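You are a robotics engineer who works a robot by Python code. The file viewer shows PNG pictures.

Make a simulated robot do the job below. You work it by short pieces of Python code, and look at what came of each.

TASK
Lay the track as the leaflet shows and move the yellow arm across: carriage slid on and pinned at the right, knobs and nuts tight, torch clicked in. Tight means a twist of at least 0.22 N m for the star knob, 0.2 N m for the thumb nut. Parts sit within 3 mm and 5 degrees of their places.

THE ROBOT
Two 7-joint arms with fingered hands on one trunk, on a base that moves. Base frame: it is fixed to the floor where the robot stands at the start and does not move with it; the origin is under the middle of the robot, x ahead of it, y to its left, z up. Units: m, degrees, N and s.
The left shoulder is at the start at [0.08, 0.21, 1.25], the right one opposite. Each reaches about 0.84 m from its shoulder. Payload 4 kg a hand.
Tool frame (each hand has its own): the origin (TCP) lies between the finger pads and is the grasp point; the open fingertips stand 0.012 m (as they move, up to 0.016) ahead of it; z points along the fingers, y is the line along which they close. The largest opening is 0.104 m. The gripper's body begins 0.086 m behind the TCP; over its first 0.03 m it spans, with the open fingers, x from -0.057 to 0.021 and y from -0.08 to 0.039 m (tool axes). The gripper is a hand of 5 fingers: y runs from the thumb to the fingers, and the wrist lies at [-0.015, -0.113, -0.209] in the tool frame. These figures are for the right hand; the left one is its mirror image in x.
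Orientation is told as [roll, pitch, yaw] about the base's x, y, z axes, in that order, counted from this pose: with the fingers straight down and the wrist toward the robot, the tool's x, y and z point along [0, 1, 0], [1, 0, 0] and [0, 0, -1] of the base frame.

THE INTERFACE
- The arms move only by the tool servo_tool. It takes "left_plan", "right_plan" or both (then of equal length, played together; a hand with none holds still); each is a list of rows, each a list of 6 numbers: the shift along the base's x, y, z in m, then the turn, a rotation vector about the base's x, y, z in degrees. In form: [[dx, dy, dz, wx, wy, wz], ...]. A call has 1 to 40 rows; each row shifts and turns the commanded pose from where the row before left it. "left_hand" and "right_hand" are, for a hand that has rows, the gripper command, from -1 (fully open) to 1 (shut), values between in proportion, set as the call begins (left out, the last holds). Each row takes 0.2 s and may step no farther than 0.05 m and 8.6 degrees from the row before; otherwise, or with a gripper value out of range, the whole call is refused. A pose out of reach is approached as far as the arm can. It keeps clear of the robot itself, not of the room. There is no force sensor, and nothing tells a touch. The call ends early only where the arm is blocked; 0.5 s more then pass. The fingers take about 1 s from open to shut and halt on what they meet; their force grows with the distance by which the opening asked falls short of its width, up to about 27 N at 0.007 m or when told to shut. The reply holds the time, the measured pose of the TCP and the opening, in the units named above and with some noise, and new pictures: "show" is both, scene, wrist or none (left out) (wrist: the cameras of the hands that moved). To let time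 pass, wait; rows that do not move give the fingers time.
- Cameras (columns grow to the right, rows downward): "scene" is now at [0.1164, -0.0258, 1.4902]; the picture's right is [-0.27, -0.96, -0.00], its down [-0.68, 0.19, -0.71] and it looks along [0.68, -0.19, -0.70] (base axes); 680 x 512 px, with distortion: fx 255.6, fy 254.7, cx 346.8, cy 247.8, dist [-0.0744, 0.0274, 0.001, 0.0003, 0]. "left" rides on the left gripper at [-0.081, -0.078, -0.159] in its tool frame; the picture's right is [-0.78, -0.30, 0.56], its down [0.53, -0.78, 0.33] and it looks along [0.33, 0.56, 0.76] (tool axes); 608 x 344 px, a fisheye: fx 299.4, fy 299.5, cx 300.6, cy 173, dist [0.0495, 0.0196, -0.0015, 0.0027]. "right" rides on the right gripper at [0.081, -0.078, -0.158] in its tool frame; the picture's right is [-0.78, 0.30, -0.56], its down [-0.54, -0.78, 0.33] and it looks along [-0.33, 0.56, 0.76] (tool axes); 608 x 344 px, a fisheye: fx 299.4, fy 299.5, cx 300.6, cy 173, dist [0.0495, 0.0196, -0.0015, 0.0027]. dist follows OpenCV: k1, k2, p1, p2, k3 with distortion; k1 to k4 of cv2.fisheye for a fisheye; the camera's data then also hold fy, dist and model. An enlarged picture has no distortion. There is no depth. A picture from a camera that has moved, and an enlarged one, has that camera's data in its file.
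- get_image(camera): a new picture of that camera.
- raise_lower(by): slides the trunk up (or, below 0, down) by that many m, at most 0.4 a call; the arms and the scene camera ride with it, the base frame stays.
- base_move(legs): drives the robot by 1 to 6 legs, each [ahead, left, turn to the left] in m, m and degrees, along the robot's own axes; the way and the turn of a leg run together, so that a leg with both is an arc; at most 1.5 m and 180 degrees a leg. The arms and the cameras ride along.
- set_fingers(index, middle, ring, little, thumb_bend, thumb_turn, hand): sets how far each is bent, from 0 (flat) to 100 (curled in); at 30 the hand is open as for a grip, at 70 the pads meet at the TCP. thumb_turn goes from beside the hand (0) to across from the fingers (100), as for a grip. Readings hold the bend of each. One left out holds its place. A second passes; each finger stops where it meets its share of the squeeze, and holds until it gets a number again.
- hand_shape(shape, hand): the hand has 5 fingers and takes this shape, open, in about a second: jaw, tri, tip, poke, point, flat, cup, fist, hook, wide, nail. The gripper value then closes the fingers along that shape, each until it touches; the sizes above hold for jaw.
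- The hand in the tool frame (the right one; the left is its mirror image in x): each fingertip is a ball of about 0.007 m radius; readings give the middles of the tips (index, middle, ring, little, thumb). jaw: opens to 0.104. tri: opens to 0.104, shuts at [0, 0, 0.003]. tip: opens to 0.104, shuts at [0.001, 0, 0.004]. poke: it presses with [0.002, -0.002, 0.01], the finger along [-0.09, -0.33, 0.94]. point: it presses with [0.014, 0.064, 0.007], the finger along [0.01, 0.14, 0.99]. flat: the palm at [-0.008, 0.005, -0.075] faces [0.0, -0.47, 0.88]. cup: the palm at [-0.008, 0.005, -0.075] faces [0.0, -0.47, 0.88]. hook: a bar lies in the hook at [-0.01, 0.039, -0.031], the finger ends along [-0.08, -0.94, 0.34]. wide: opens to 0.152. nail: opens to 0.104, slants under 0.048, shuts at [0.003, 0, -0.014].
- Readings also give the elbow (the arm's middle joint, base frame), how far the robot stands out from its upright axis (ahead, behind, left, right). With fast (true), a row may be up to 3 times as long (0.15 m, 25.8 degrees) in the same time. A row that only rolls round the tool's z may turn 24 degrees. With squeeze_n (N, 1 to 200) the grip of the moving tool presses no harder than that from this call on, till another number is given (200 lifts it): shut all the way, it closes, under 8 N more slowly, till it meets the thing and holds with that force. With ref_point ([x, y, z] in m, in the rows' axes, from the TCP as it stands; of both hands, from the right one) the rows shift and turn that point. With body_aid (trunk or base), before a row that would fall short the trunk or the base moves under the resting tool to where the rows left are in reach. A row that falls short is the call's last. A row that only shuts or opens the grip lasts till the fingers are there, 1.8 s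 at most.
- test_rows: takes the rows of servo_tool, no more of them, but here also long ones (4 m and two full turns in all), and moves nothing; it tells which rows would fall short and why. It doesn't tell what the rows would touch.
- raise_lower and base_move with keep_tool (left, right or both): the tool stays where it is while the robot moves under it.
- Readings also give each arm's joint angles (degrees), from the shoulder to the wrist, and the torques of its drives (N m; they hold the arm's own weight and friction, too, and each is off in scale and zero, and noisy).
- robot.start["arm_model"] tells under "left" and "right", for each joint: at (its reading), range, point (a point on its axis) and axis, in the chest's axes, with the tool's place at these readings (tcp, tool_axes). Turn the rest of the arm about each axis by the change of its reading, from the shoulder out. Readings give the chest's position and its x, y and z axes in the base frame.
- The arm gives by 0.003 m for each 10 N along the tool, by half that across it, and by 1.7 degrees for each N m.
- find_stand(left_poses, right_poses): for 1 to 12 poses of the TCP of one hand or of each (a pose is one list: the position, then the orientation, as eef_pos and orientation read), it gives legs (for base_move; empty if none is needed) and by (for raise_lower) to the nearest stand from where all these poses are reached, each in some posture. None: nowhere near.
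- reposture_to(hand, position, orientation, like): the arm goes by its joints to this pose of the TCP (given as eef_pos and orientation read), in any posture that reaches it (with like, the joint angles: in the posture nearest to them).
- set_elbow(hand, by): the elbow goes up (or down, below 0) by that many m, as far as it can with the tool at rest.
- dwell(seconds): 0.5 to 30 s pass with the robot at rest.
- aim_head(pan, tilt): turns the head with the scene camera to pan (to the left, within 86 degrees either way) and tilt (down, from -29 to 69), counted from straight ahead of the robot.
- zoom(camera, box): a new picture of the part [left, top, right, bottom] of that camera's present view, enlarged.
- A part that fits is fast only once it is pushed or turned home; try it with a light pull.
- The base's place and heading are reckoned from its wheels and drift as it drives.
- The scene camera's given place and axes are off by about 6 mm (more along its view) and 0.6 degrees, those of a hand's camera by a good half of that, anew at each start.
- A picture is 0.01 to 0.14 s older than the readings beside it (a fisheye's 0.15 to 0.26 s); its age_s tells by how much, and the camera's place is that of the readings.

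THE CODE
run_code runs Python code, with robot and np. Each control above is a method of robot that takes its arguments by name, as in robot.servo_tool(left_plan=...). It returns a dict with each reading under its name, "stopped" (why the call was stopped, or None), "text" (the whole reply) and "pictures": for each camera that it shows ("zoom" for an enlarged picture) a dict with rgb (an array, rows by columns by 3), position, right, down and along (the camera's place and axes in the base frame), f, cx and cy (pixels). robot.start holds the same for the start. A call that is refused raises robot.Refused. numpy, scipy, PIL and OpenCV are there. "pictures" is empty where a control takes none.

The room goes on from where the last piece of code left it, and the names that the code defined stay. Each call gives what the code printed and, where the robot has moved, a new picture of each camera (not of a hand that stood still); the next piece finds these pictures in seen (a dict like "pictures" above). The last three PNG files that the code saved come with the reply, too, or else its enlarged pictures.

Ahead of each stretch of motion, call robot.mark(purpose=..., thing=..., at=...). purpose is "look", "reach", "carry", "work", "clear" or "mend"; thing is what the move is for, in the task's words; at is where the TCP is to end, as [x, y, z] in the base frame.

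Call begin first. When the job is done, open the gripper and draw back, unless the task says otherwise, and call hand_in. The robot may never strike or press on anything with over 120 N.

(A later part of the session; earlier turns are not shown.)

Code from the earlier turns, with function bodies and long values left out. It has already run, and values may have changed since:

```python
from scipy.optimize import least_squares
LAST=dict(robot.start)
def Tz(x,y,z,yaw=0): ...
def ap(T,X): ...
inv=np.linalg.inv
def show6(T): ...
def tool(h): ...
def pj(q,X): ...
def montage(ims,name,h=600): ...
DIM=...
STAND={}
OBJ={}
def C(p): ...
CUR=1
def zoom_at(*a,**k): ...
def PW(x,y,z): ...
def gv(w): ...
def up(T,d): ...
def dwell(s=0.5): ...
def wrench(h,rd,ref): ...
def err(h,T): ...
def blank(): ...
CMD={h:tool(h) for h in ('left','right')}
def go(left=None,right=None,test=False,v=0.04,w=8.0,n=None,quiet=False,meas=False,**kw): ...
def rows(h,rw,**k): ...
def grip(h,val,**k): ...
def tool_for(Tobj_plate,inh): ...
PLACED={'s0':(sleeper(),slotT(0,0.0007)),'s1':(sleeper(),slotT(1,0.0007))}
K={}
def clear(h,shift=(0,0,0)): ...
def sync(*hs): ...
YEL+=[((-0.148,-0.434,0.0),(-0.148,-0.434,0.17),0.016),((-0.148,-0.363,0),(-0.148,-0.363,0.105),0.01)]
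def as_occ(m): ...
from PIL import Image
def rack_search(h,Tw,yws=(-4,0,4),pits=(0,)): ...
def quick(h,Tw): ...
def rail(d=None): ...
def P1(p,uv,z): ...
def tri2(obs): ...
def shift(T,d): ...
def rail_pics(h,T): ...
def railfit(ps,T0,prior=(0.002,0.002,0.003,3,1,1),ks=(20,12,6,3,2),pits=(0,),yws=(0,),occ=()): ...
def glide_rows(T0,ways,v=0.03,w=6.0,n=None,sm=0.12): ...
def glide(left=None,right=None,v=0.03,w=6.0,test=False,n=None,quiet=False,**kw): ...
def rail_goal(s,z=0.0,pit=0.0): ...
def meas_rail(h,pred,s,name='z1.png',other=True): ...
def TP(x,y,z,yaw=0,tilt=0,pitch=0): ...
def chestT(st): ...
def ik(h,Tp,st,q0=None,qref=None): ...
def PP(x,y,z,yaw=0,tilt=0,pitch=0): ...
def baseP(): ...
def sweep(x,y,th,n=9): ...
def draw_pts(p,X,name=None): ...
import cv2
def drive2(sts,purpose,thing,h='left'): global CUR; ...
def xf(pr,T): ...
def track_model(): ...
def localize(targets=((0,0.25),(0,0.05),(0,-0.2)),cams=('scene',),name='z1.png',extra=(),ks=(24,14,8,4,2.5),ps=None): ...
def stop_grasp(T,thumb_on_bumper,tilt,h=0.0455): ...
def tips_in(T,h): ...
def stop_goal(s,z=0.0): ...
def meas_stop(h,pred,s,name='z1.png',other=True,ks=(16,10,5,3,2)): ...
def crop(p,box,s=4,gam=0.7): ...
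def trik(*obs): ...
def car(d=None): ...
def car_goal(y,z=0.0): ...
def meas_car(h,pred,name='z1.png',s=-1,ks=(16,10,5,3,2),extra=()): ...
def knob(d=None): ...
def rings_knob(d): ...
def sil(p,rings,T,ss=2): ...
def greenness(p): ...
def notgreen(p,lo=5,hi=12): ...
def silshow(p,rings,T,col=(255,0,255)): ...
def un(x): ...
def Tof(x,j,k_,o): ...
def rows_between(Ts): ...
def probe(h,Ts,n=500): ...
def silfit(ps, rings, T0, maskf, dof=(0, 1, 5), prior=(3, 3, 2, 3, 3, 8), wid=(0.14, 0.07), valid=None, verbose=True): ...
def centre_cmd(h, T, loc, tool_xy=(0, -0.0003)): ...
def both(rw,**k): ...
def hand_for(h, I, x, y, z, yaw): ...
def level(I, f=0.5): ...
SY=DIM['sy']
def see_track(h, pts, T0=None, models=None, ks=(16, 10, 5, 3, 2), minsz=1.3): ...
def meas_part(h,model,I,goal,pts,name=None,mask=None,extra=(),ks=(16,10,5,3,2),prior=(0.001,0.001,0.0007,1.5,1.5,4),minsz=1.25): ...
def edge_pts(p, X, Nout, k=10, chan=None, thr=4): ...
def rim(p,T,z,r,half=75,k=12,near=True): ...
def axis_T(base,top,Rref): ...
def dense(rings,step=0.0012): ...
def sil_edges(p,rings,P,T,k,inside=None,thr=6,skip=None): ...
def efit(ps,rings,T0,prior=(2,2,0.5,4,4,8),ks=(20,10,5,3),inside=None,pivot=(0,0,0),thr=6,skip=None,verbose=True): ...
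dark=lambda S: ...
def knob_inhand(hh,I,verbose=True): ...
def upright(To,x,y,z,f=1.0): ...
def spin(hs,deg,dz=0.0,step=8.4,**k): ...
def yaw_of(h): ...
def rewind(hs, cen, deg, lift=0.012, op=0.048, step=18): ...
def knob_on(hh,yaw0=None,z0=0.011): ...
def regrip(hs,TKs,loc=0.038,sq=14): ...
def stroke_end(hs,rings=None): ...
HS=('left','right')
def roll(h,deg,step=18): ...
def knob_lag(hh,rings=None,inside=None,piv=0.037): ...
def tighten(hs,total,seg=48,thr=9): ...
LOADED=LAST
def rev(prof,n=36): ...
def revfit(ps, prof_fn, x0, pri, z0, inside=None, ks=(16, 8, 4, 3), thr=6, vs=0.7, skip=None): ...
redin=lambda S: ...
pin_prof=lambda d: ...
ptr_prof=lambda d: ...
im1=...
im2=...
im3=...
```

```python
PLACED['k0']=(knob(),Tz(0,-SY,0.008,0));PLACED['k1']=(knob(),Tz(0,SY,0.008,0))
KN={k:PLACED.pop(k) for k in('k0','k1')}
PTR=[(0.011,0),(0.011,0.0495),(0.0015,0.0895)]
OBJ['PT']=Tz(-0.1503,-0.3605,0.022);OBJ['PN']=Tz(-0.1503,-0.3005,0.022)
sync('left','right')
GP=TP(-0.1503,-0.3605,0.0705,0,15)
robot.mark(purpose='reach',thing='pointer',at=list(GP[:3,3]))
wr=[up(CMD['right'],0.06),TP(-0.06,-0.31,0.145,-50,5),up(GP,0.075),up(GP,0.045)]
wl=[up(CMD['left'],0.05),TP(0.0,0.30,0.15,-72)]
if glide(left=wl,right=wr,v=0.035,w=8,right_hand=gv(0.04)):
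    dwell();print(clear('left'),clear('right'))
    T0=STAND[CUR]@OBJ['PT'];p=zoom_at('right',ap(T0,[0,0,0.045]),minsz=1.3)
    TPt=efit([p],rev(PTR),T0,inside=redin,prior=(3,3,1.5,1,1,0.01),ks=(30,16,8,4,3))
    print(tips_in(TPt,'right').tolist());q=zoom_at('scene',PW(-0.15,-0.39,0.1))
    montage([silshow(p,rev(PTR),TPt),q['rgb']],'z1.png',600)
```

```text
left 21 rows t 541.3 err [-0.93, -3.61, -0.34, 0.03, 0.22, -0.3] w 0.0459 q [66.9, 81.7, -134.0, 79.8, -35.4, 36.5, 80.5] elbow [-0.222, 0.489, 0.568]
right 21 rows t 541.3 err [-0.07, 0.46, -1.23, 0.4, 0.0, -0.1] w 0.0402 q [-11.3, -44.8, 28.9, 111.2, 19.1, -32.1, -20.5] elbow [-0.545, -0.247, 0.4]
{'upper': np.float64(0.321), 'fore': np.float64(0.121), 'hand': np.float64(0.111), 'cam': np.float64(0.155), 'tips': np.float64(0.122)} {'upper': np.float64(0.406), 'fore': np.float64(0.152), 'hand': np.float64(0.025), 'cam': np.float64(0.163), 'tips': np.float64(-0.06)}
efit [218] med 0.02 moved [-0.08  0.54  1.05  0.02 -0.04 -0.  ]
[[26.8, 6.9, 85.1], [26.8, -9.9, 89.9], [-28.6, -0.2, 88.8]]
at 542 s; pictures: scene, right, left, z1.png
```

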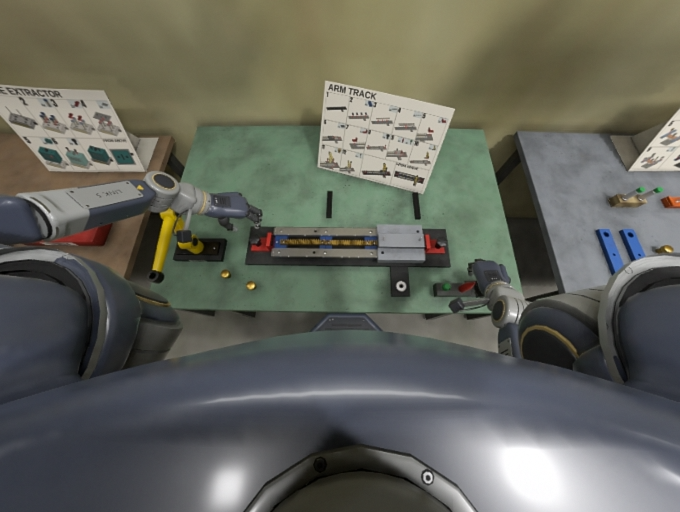

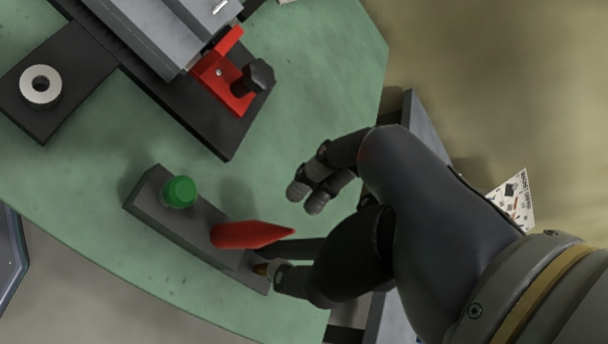

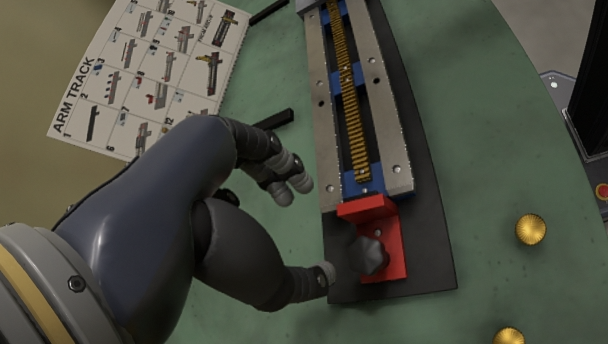

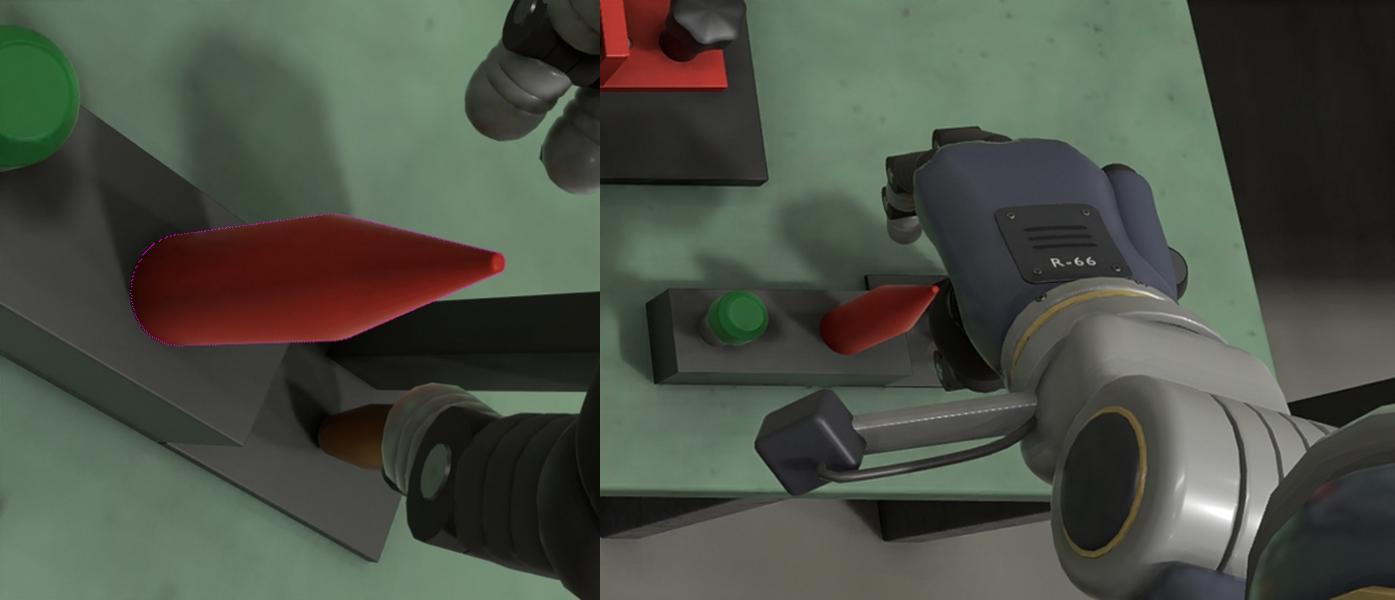

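```python
h='right';ref=LAST
Gd=centre_cmd(h,TPt,[0,0,0.0445],tool_xy=(0,0.001))
go(right=[up(Gd,0.033),Gd],v=0.008);print(tips_in(TPt,h).tolist(),wrench(h,LAST,ref)[0].round(1))
if abs(err(h,Gd)[:3]).max()<3:
    grip(h,1,squeeze_n=12);print(tips_in(TPt,h).tolist());ref=LAST
    robot.mark(purpose='carry',thing='pointer',at=list(PW(-0.141,-0.170,0.062)))
    rows(h,[[0,0,0.003],[0,0,0.006],[0,0,0.008],[0,0,0.008],[0,0,0.008],[0,0,0.005]]);dwell();print(err(h,CMD[h]))
    T0=up(TPt,0.038);p=zoom_at('right',ap(T0,[0,0,0.02]),minsz=1.3)
    T7=efit([p],rev(PTR),T0,inside=redin,pivot=(0,0,0.0445),prior=(2,2,1.0,4,4,0.01),ks=(30,16,8,4,3));IP=inv(tool(h))@T7
    print(show6(inv(STAND[CUR])@T7));q=zoom_at('scene',PW(-0.15,-0.37,0.06))
    montage([silshow(p,rev(PTR),T7),q['rgb']],'z1.png',600)
else: blank()
```

```text
right t 543.5 err [-0.81, -0.49, -0.2, 0.4, 0.1, -0.1] w 0.0402 q [-11.4, -41.9, 26.8, 102.3, 17.9, -25.7, -21.2] elbow [-0.534, -0.245, 0.389]
[[25.5, 6.6, 42.5], [25.5, -10.2, 47.3], [-29.9, -0.6, 46.2]] [ 1.  -3.4 -0.4]
grip 0.0164 [64.0, 67.0, 96.0, 97.0, 63.0, 100.0] [[8.8, 14.6, 3.7], [-9.2, 11.6, 4.0], [-24.7, -6.9, -57.3], [-35.9, -7.1, -63.7], [0.0, -16.4, 2.7]]
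[[13.0, 6.9, 42.7], [10.0, -10.5, 46.9], [-18.0, -1.3, 46.0]]
[-0.75 -0.36  0.3   0.5   0.1  -0.1 ]
efit [181] med 0.06 moved [-0.31  1.04  1.24 -2.56  1.19  0.  ]
[-151.61, -360.91, 62.34, -2.54, 1.15, -0.03]
at 547 s; pictures: scene, right, z1.png
```

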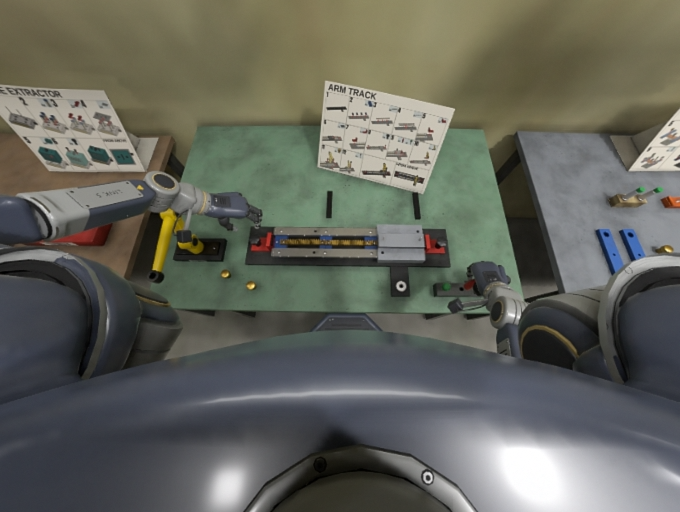

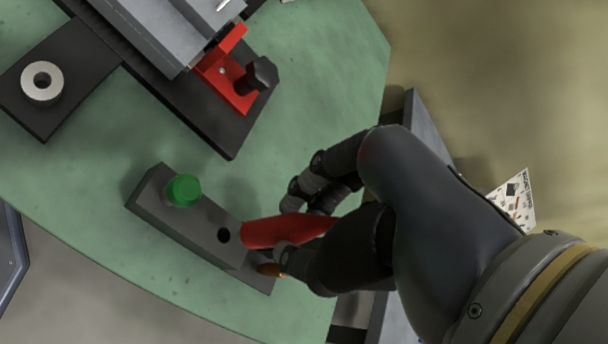

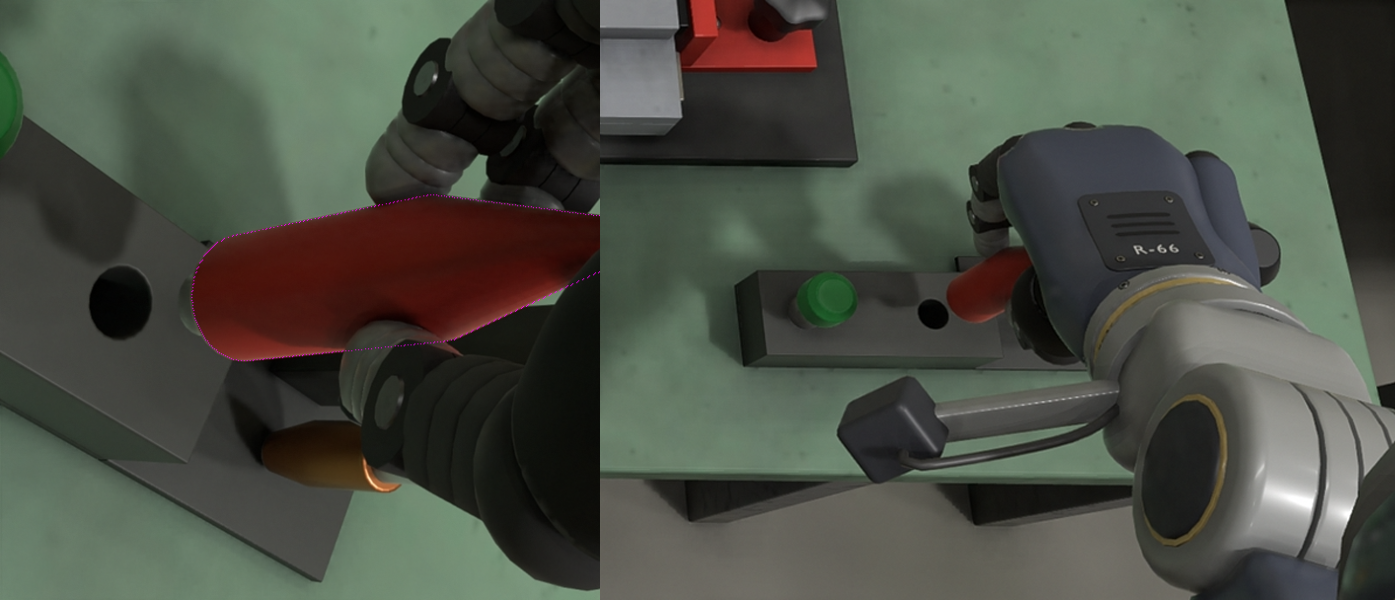

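```python
BUSH=[(0.0159,0),(0.0159,0.0136)];BX,BY=-0.1412,-0.1702
def bush_model(): return [('circ',(0,0,0.0138),0.0156,30),('circ',(0,0,0.0138),0.0068,20),('near',(0,0,0),0.0159,16),('occ',(-0.011,-0.011,0),(0.011,0.011,0.013))]
def covered(p,rings,T,grow=5):
    m=cv2.dilate((sil(p,rings,T)>0.3).astype(np.uint8),np.ones((2*grow+1,2*grow+1),np.uint8));return m
def skipper(p,m,T):
    def f(X):
        U=np.round(pj(C(p),ap(T,X))).astype(int);U[:,0]=U[:,0].clip(0,m.shape[1]-1);U[:,1]=U[:,1].clip(0,m.shape[0]-1);return m[U[:,1],U[:,0]]>0
    return f
def meas_ptr(I):
    Tw=tool(h)@I;p=zoom_at(h,ap(Tw,[0,0,0.01]),minsz=1.4)
    T=efit([p],rev(PTR),Tw,inside=redin,pivot=(0,0,0.0445),prior=(2,2,0.4,4,4,0.01),ks=(24,12,6,3))
    Tb=STAND[CUR]@Tz(BX,BY,0);m=covered(p,rev([(0.0056,-0.012),(0.0056,0)]+PTR),T,8)
    Tb=efit([p],rev(BUSH),Tb,prior=(2,2,1,0.1,0.1,0.01),ks=(20,10,5,3),skip=skipper(p,m,Tb))
    To=inv(STAND[CUR])@T;To[:3,3]=(T[:3,3]-Tb[:3,3])@STAND[CUR][:3,:3]+[BX,BY,0]
    print('peg end off',((ap(To,[0,0,-0.011])-[BX,BY,0.0136])*1000).round(2),'base gap',round((To[2,3]-0.0136)*1000,1),'lean',np.degrees(To[:2,2]).round(2))
    im=silshow(p,rev(PTR),T);im=silshow(dict(p,rgb=im),rev(BUSH),Tb,(0,255,255));return inv(tool(h))@T,To,im
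def hand_up(h,I,x,y,z,dyaw=0):
    # the part upright at (x,y,z), turned by dyaw from how it hangs now
    To=inv(STAND[CUR])@tool(h)@I;U=upright(To,0,0,0);return tool_for(Tz(x,y,z,dyaw)@U,I)
wy=[hand_up(h,IP,-0.148,-0.345,0.085,3),hand_up(h,IP,-0.143,-0.22,0.085,22),hand_up(h,IP,BX,BY,0.055,30),hand_up(h,IP,BX,BY,0.031,30)]
if glide(right=wy,v=0.022,w=5):
    dwell();IP,To,im=meas_ptr(IP);Image.fromarray(im).save('z1.png')
```

```text
right 14 rows t 550.4 err [-1.44, -0.99, -0.73, 0.15, 0.25, -0.27] w 0.015 q [-13.9, -42.5, 2.6, 107.7, 7.1, -25.9, -26.0] elbow [-0.537, -0.26, 0.39]
efit [177] med 0.03 moved [-0.14  0.75  0.12 -0.72  0.17  0.  ]
efit [67] med 0.09 moved [ 0.28 -0.78  1.25  0.    0.    0.  ]
peg end off [-2.04 -0.17  4.95] base gap 15.9 lean [-0.04  0.51]
at 551 s; pictures: scene, right, z1.png
```

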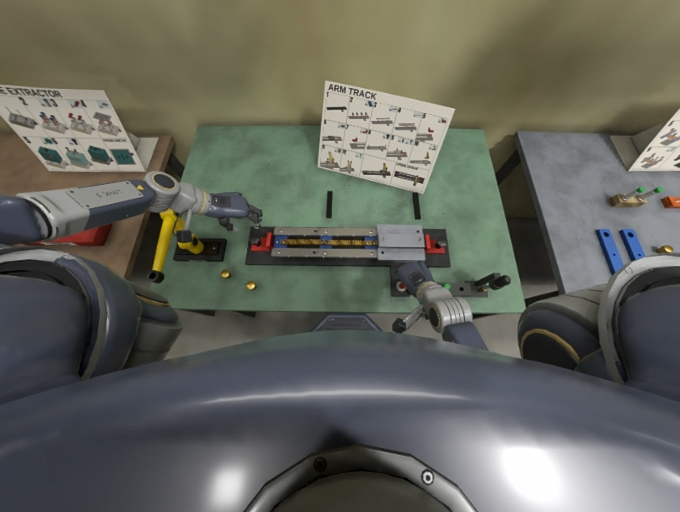

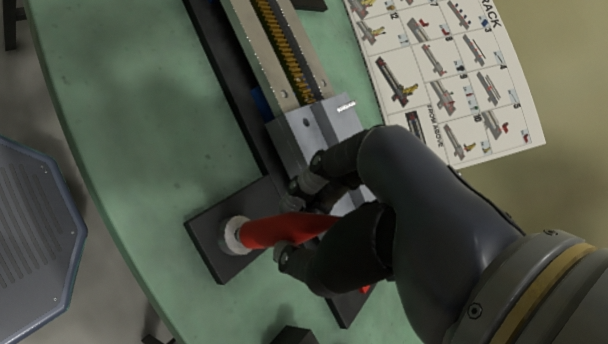

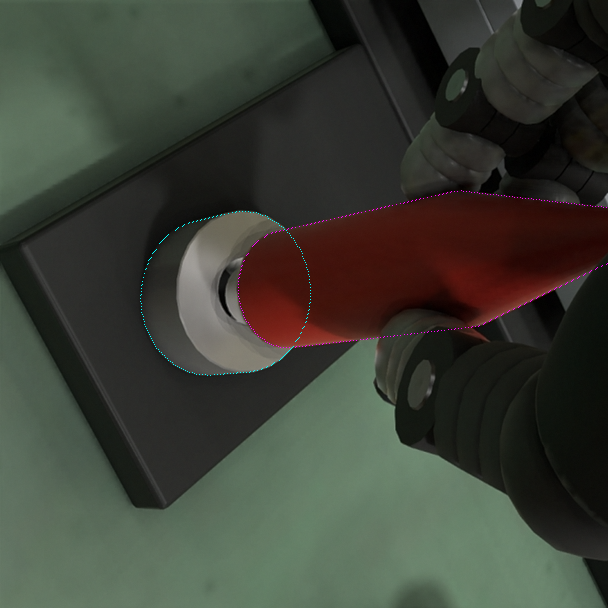

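```python
ref=LAST;Ta=shift(CMD[h],(0.0019,0.0002,-0.003))
go(right=[Ta,up(Ta,-0.007)],v=0.002);dwell();print(wrench(h,LAST,ref)[0].round(1))
IP,To,im=meas_ptr(IP);gap=To[2,3]-0.0136
if gap<0.008:
    go(right=up(CMD[h],-gap-0.002),v=0.002);dwell();print(wrench(h,LAST,ref)[0].round(1))
    IP,To,im=meas_ptr(IP)
Image.fromarray(im).save('z1.png')
```

```text
right t 552.7 err [-1.64, -0.6, 0.47, 0.2, 0.17, -0.27] w 0.0148 q [-14.3, -41.2, 2.8, 105.4, 7.4, -24.8, -26.1] elbow [-0.531, -0.264, 0.383]
[-1.2 -0.4  0.8]
efit [169] med 0.02 moved [-0.45 -0.74 -0.06  1.18 -0.27 -0.  ]
efit [67] med 0.24 moved [-0.76 -0.27  1.95  0.01  0.    0.  ]
peg end off [ 0.11  0.19 -4.99] base gap 6.0 lean [ 0.31 -0.64]
right t 554.8 err [-1.32, -0.59, 2.07, 0.11, 0.12, -0.18] w 0.0153 q [-14.4, -40.8, 2.8, 104.0, 7.5, -23.7, -26.1] elbow [-0.529, -0.265, 0.386]
[-2.1 -0.1  5.8]
efit [163] med 0.03 moved [ 0.29 -0.18  0.24 -0.14  0.51  0.  ]
efit [69] med 0.29 moved [-0.5  -0.6   1.73  0.    0.    0.  ]
peg end off [  0.2    0.07 -10.94] base gap 0.1 lean [ 0.63 -0.18]
at 555 s; pictures: scene, right, z1.png
```

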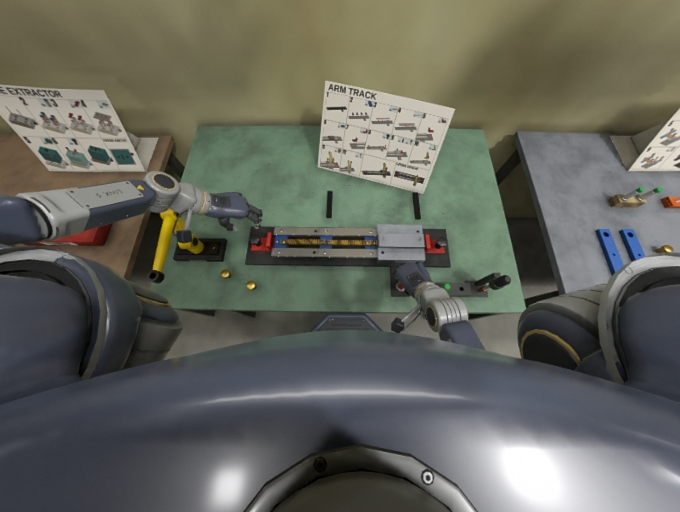

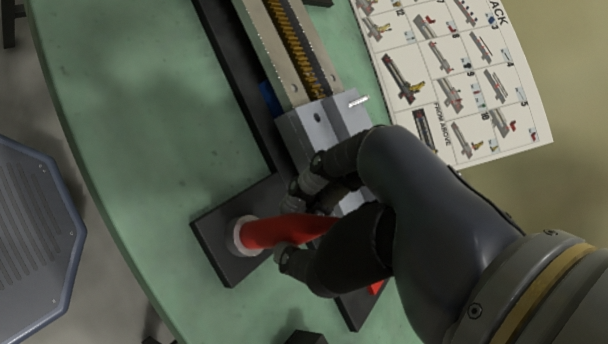

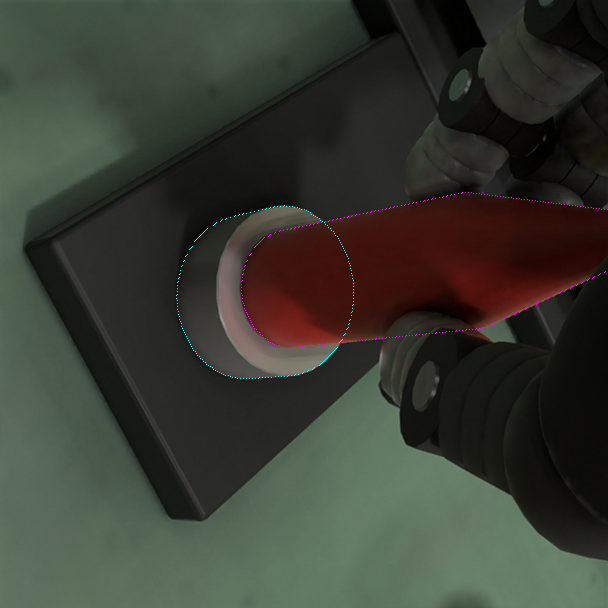

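```python
robot.mark(purpose='clear',thing='pointer',at=list(up(tool(h),0.065)[:3,3]))
grip(h,gv(0.04))
YEL[3]=((BX,BY,0),(BX,BY,0.103),0.011)
GN=TP(-0.1503,-0.3005,0.022+0.029,15)
robot.mark(purpose='reach',thing='lock pin',at=list(GN[:3,3]))
PIN=[(0.008,0),(0.008,0.0205),(0.0118,0.0205),(0.0118,0.0325),(0.0082,0.0357)]
if glide(right=[up(CMD[h],0.065),TP(-0.146,-0.25,0.13,20,6),up(GN,0.055),up(GN,0.03)],v=0.025,w=5):
    dwell();print(clear(h))
    p=zoom_at(h,PW(-0.1503,-0.3005,0.04),minsz=1.0);K['pin_r13']=p
    xp,im1=revfit([K[k] for k in('pin_r13','pin_r12','holder_l8','holder_s8','holder_l','holder_s9')],pin_prof,[-150.3,-300.5,8,20.5,11.8,32.5,8.2,35.7],[2,2,1,2,1,2,1,2],0.0225,ks=(24,14,8,4,3),vs=1.0)
    PIN=[tuple(np.array(a)/1000) for a in pin_prof(xp[2:])]
    TN=efit([p],rev(PIN),STAND[CUR]@Tz(xp[0]/1000,xp[1]/1000,0.0225),prior=(3,3,1,1,1,0.01))
    print(tips_in(TN,h).tolist());montage(im1[:3]+[silshow(p,rev(PIN),TN)],'z1.png',420)
```

```text
grip 0.0404 [55.0, 55.0, 96.0, 97.0, 54.0, 100.0] [[8.8, 26.8, 4.8], [-9.7, 27.3, 4.2], [-25.6, -6.6, -57.4], [-36.4, -7.5, -63.8], [0.0, -27.7, 2.8]]
right 12 rows t 560.4 err [-1.46, -0.22, -0.63, 0.19, 0.05, -0.1] w 0.0406 q [-37.8, -52.1, 33.0, 102.5, 52.8, -24.7, -32.9] elbow [-0.524, -0.355, 0.428]
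{'upper': np.float64(0.383), 'fore': np.float64(0.116), 'hand': np.float64(0.058), 'cam': np.float64(0.146), 'tips': np.float64(0.058)}
revfit [-150.82 -300.16    8.     21.25   11.52   33.23    8.34   36.79] med 0.09 views [ 0.1 -0.4  0.4 -1.2  1.   0.1 -0.3  0.5  1.7 -0.1 -0.3 -0.   1.  -0.8  0.4  0.4  0.   0.1]
efit [120] med 0.32 moved [-0.07 -0.35  0.71 -0.22  0.06  0.  ]
[[22.8, 15.2, 52.3], [28.1, -2.5, 52.7], [-27.6, -7.3, 54.1]]
at 561 s; pictures: scene, right, z1.png
```

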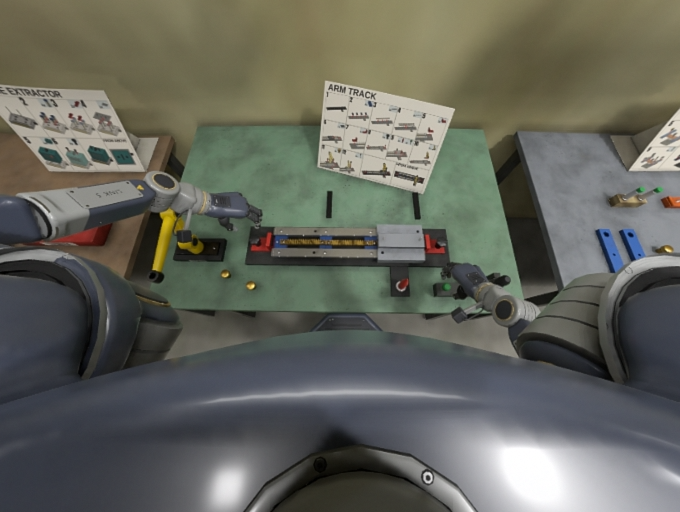

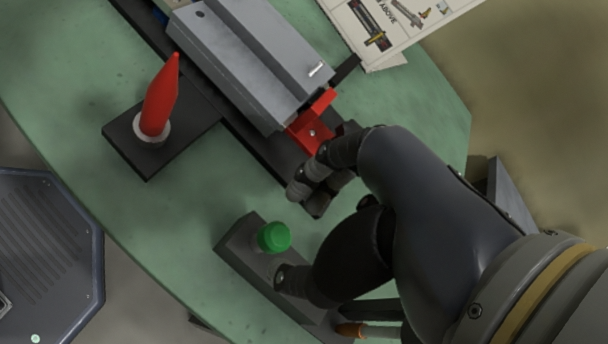

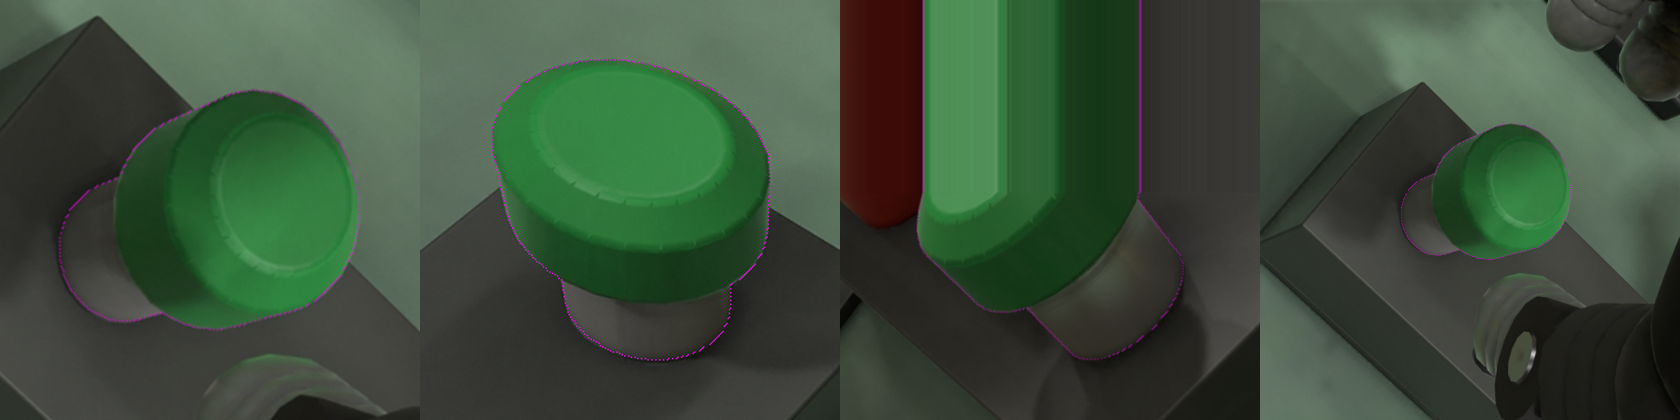

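```python
ref=LAST
Gd=centre_cmd(h,TN,[0,0,0.027],tool_xy=(0,0.001))
go(right=[up(Gd,0.018),Gd],v=0.008);print(tips_in(TN,h).tolist(),wrench(h,LAST,ref)[0].round(1))
if abs(err(h,Gd)[:3]).max()<3:
    grip(h,1,squeeze_n=12);print(tips_in(TN,h).tolist());ref=LAST
    robot.mark(purpose='carry',thing='lock pin',at=list(PW(-0.0385,-0.11,0.075)))
    rows(h,[[0,0,0.003],[0,0,0.007],[0,0,0.010],[0,0,0.012],[0,0,0.012],[0,0,0.008]]);dwell();print(err(h,CMD[h]))
    T0=up(TN,0.052);p=zoom_at('right',ap(T0,[0,0,0.005]),minsz=1.0);K['pin_r14']=p
    T7=efit([p],rev(PIN),T0,pivot=(0,0,0.027),prior=(2,2,0.7,4,4,0.01),ks=(24,12,6,3));IN=inv(tool(h))@T7
    print(show6(inv(STAND[CUR])@T7));q=zoom_at('scene',PW(-0.15,-0.30,0.06));K['pin_s14']=q
    montage([silshow(p,rev(PIN),T7),q['rgb']],'z1.png',700)
else: blank()
```

```text
right t 562.2 err [1.08, -0.69, -0.32, 0.19, 0.05, -0.1] w 0.0406 q [-40.3, -50.1, 31.9, 96.7, 55.2, -20.6, -35.3] elbow [-0.516, -0.358, 0.419]
[[25.1, 14.4, 26.5], [30.3, -3.3, 26.9], [-25.3, -8.1, 28.3]] [ 0.6 -1.   0.7]
grip 0.0137 [65.0, 66.0, 98.0, 99.0, 63.0, 100.0] [[8.6, 13.7, 3.7], [-7.6, 11.0, 4.1], [-24.6, -6.3, -60.4], [-36.6, -6.7, -66.6], [0.7, -18.2, 3.3]]
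[[9.3, 11.4, 27.2], [10.9, -4.9, 26.7], [-19.5, -4.4, 27.5]]
[-1.08  0.36  0.78  0.19  0.05 -0.1 ]
efit [105] med 0.41 moved [-0.7   0.67  0.    1.42  1.23  0.  ]
[-152.17, -299.17, 75.23, 1.21, 1.3, 0.01]
at 566 s; pictures: scene, right, z1.png
```

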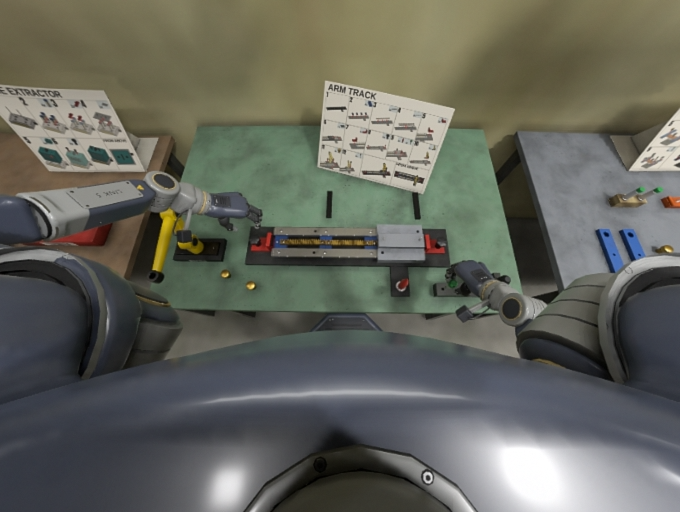

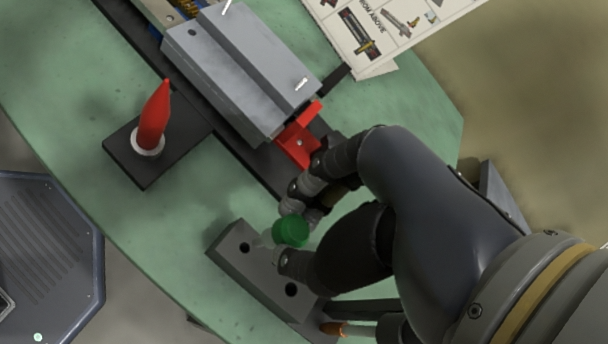

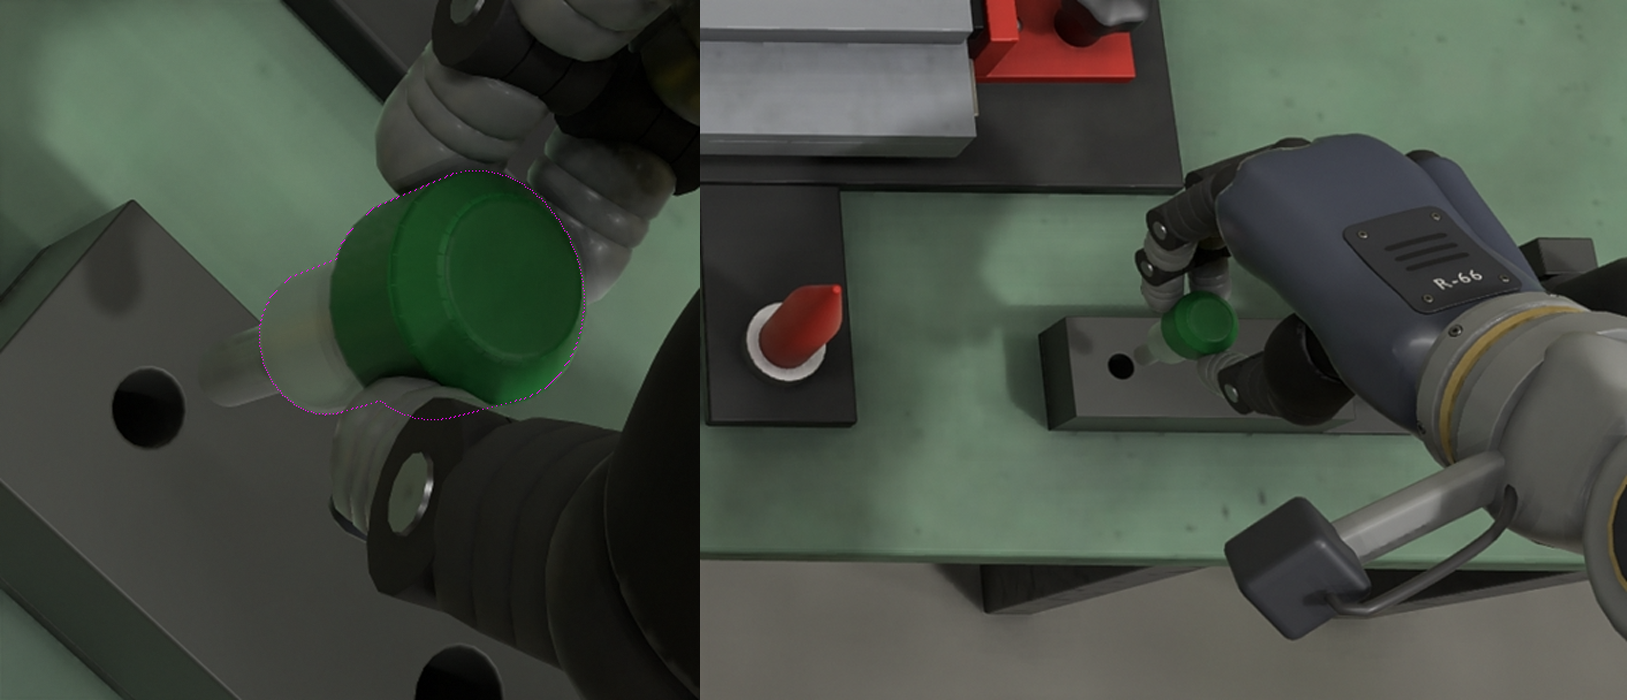

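```python
import inspect
blank()
```

```text
at 566 s; pictures: z0.png
```

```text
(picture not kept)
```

```python
import types
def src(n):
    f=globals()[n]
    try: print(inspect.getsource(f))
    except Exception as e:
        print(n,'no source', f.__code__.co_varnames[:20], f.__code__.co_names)
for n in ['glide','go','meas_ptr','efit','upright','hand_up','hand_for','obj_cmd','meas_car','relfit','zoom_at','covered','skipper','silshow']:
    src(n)
print(PIN); print(IN); print(DIM); print(YEL)
blank()
```

```text
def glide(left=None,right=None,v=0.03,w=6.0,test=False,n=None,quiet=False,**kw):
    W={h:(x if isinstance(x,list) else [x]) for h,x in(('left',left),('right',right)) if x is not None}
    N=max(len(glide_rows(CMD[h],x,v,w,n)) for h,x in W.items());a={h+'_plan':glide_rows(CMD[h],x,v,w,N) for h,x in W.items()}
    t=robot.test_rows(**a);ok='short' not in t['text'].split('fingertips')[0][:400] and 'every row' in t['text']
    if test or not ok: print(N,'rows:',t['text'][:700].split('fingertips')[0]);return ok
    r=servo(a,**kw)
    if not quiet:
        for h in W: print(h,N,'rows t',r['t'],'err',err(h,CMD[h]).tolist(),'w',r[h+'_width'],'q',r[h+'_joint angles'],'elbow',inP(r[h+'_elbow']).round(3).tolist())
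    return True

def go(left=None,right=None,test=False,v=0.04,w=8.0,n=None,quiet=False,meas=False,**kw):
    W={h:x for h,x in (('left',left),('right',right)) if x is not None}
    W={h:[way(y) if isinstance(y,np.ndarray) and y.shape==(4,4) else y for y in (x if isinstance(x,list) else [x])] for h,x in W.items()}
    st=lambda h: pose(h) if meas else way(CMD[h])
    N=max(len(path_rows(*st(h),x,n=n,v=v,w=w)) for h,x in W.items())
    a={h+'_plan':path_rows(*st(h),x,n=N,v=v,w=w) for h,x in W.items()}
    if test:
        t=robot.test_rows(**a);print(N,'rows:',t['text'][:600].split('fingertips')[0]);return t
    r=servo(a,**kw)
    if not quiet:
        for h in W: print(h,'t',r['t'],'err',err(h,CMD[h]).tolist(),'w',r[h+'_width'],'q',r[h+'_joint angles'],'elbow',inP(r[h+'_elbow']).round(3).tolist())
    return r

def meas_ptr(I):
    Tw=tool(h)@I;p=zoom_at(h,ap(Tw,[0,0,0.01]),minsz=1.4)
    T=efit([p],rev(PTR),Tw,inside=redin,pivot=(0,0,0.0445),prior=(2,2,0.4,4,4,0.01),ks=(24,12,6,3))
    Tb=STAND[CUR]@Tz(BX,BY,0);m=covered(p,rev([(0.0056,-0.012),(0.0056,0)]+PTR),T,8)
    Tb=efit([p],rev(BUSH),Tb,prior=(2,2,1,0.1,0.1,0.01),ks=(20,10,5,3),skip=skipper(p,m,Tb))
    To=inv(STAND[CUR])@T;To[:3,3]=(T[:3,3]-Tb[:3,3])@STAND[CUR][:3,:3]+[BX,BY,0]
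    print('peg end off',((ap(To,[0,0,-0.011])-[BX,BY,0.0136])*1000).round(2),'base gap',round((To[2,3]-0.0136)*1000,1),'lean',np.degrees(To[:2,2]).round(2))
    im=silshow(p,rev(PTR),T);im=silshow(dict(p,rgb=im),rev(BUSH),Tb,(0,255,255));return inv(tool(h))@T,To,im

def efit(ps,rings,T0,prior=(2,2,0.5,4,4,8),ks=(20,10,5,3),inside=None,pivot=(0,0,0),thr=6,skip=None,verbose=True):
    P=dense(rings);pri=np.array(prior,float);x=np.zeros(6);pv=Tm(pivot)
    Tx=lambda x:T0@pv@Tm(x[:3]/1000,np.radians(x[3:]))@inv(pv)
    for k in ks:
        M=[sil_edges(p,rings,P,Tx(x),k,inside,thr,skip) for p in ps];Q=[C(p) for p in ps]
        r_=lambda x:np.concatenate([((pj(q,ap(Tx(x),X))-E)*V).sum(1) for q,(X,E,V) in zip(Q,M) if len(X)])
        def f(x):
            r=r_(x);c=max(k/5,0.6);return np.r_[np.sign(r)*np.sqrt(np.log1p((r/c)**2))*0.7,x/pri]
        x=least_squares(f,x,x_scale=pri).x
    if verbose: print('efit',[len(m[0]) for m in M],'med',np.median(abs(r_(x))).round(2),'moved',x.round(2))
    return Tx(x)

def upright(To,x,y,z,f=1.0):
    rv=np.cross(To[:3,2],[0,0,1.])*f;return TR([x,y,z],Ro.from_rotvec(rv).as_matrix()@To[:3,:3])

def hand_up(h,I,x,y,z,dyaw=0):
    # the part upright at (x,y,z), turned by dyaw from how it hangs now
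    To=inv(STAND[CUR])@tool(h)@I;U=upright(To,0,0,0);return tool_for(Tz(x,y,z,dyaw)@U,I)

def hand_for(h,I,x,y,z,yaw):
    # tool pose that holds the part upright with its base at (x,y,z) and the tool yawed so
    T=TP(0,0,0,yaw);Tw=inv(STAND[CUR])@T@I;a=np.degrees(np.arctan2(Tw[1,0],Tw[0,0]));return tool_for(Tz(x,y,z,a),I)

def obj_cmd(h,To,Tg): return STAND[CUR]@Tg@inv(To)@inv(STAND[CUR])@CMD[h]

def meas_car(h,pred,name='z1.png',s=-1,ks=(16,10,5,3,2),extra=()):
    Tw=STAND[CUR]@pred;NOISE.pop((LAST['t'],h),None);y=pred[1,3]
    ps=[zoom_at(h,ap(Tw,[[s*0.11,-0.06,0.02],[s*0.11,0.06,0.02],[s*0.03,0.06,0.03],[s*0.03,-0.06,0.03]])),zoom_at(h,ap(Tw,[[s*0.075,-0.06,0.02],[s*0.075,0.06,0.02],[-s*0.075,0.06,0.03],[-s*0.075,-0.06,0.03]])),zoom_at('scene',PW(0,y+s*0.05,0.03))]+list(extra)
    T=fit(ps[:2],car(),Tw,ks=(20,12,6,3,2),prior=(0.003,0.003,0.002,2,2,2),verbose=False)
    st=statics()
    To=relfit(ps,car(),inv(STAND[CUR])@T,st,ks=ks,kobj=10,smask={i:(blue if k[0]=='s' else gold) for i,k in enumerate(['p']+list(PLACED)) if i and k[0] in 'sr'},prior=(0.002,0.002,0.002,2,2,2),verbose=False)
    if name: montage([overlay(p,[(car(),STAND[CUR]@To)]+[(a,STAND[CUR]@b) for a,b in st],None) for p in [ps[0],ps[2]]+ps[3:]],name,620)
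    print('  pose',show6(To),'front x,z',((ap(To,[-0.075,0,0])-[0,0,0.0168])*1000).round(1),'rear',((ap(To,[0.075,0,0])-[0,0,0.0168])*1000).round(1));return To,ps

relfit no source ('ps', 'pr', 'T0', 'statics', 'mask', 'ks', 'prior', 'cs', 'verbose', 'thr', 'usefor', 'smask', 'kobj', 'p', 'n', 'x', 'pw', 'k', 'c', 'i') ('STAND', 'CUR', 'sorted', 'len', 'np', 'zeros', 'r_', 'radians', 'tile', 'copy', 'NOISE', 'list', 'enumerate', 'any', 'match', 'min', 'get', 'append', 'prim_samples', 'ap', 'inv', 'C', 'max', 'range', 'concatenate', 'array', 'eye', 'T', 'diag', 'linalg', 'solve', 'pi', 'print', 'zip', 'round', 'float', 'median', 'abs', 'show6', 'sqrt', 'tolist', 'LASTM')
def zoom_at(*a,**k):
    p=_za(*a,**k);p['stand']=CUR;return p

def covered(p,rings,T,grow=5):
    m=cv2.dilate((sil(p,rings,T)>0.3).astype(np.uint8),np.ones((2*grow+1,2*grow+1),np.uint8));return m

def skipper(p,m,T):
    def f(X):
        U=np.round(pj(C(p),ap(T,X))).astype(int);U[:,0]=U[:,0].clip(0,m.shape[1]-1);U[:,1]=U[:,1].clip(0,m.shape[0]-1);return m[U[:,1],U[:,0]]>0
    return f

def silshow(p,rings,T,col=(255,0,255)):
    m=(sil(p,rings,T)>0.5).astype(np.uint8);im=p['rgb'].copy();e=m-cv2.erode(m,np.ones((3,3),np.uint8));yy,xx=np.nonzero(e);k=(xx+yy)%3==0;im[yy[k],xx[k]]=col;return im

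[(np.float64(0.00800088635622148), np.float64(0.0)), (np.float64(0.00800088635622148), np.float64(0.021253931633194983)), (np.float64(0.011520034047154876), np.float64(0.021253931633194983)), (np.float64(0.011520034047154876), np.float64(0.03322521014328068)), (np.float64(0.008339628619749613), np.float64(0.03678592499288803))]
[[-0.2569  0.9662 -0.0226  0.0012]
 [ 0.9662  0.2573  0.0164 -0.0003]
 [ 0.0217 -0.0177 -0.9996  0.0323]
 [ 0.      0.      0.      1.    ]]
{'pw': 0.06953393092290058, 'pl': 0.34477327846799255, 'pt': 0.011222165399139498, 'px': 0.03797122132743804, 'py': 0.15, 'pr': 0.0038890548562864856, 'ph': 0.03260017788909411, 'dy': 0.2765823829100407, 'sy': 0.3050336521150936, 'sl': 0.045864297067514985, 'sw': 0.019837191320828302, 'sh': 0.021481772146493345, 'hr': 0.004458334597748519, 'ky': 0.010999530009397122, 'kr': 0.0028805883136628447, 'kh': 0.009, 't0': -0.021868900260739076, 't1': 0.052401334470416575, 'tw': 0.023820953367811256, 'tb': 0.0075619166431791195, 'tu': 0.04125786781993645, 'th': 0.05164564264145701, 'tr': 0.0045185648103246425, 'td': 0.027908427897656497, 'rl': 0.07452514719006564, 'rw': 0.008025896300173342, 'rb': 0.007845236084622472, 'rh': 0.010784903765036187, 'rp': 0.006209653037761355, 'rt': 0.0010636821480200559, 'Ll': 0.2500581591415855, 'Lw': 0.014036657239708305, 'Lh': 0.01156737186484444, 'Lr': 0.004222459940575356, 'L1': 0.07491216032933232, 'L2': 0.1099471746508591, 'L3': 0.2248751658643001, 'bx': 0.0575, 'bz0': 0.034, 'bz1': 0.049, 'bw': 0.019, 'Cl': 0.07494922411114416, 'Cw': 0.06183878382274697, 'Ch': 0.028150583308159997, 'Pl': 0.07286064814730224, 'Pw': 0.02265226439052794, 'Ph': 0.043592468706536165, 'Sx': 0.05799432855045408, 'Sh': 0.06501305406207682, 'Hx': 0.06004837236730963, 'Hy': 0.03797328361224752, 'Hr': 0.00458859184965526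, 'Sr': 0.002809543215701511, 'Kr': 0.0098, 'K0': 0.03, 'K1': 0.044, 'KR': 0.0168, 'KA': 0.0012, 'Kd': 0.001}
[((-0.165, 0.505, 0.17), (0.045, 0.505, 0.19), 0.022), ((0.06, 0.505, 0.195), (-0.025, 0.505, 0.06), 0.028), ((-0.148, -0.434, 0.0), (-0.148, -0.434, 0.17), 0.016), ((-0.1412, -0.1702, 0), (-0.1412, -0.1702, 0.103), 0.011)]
at 566 s; pictures: z0.png
```

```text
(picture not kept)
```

```python
ps={c:robot.get_image(camera=c)['pictures'][c] for c in ('scene','right','left')}
for c in ps: Image.fromarray(ps[c]['rgb']).resize((ps[c]['rgb'].shape[1]*2,ps[c]['rgb'].shape[0]*2),Image.LANCZOS).save(c+'.png')
print(show6(inv(STAND[CUR])@tool('right')), show6(inv(STAND[CUR])@tool('right')@IN), OBJ['Cg'])
print(LAST['right_joint angles'],LAST['right_width'])
```

```text
[-151.57, -300.34, 107.47, -180.0, -0.2, 104.9] [-152.17, -299.17, 75.23, 1.21, 1.3, 0.01] [[ 0.0014 -1.     -0.002  -0.0007]
 [ 1.      0.0014  0.0002 -0.1701]
 [-0.0002 -0.002   1.      0.0161]
 [ 0.      0.      0.      1.    ]]
[-36.2, -54.1, 34.5, 107.9, 51.5, -28.4, -30.7] 0.0135
at 566 s; pictures: scene.png, right.png, left.png
```

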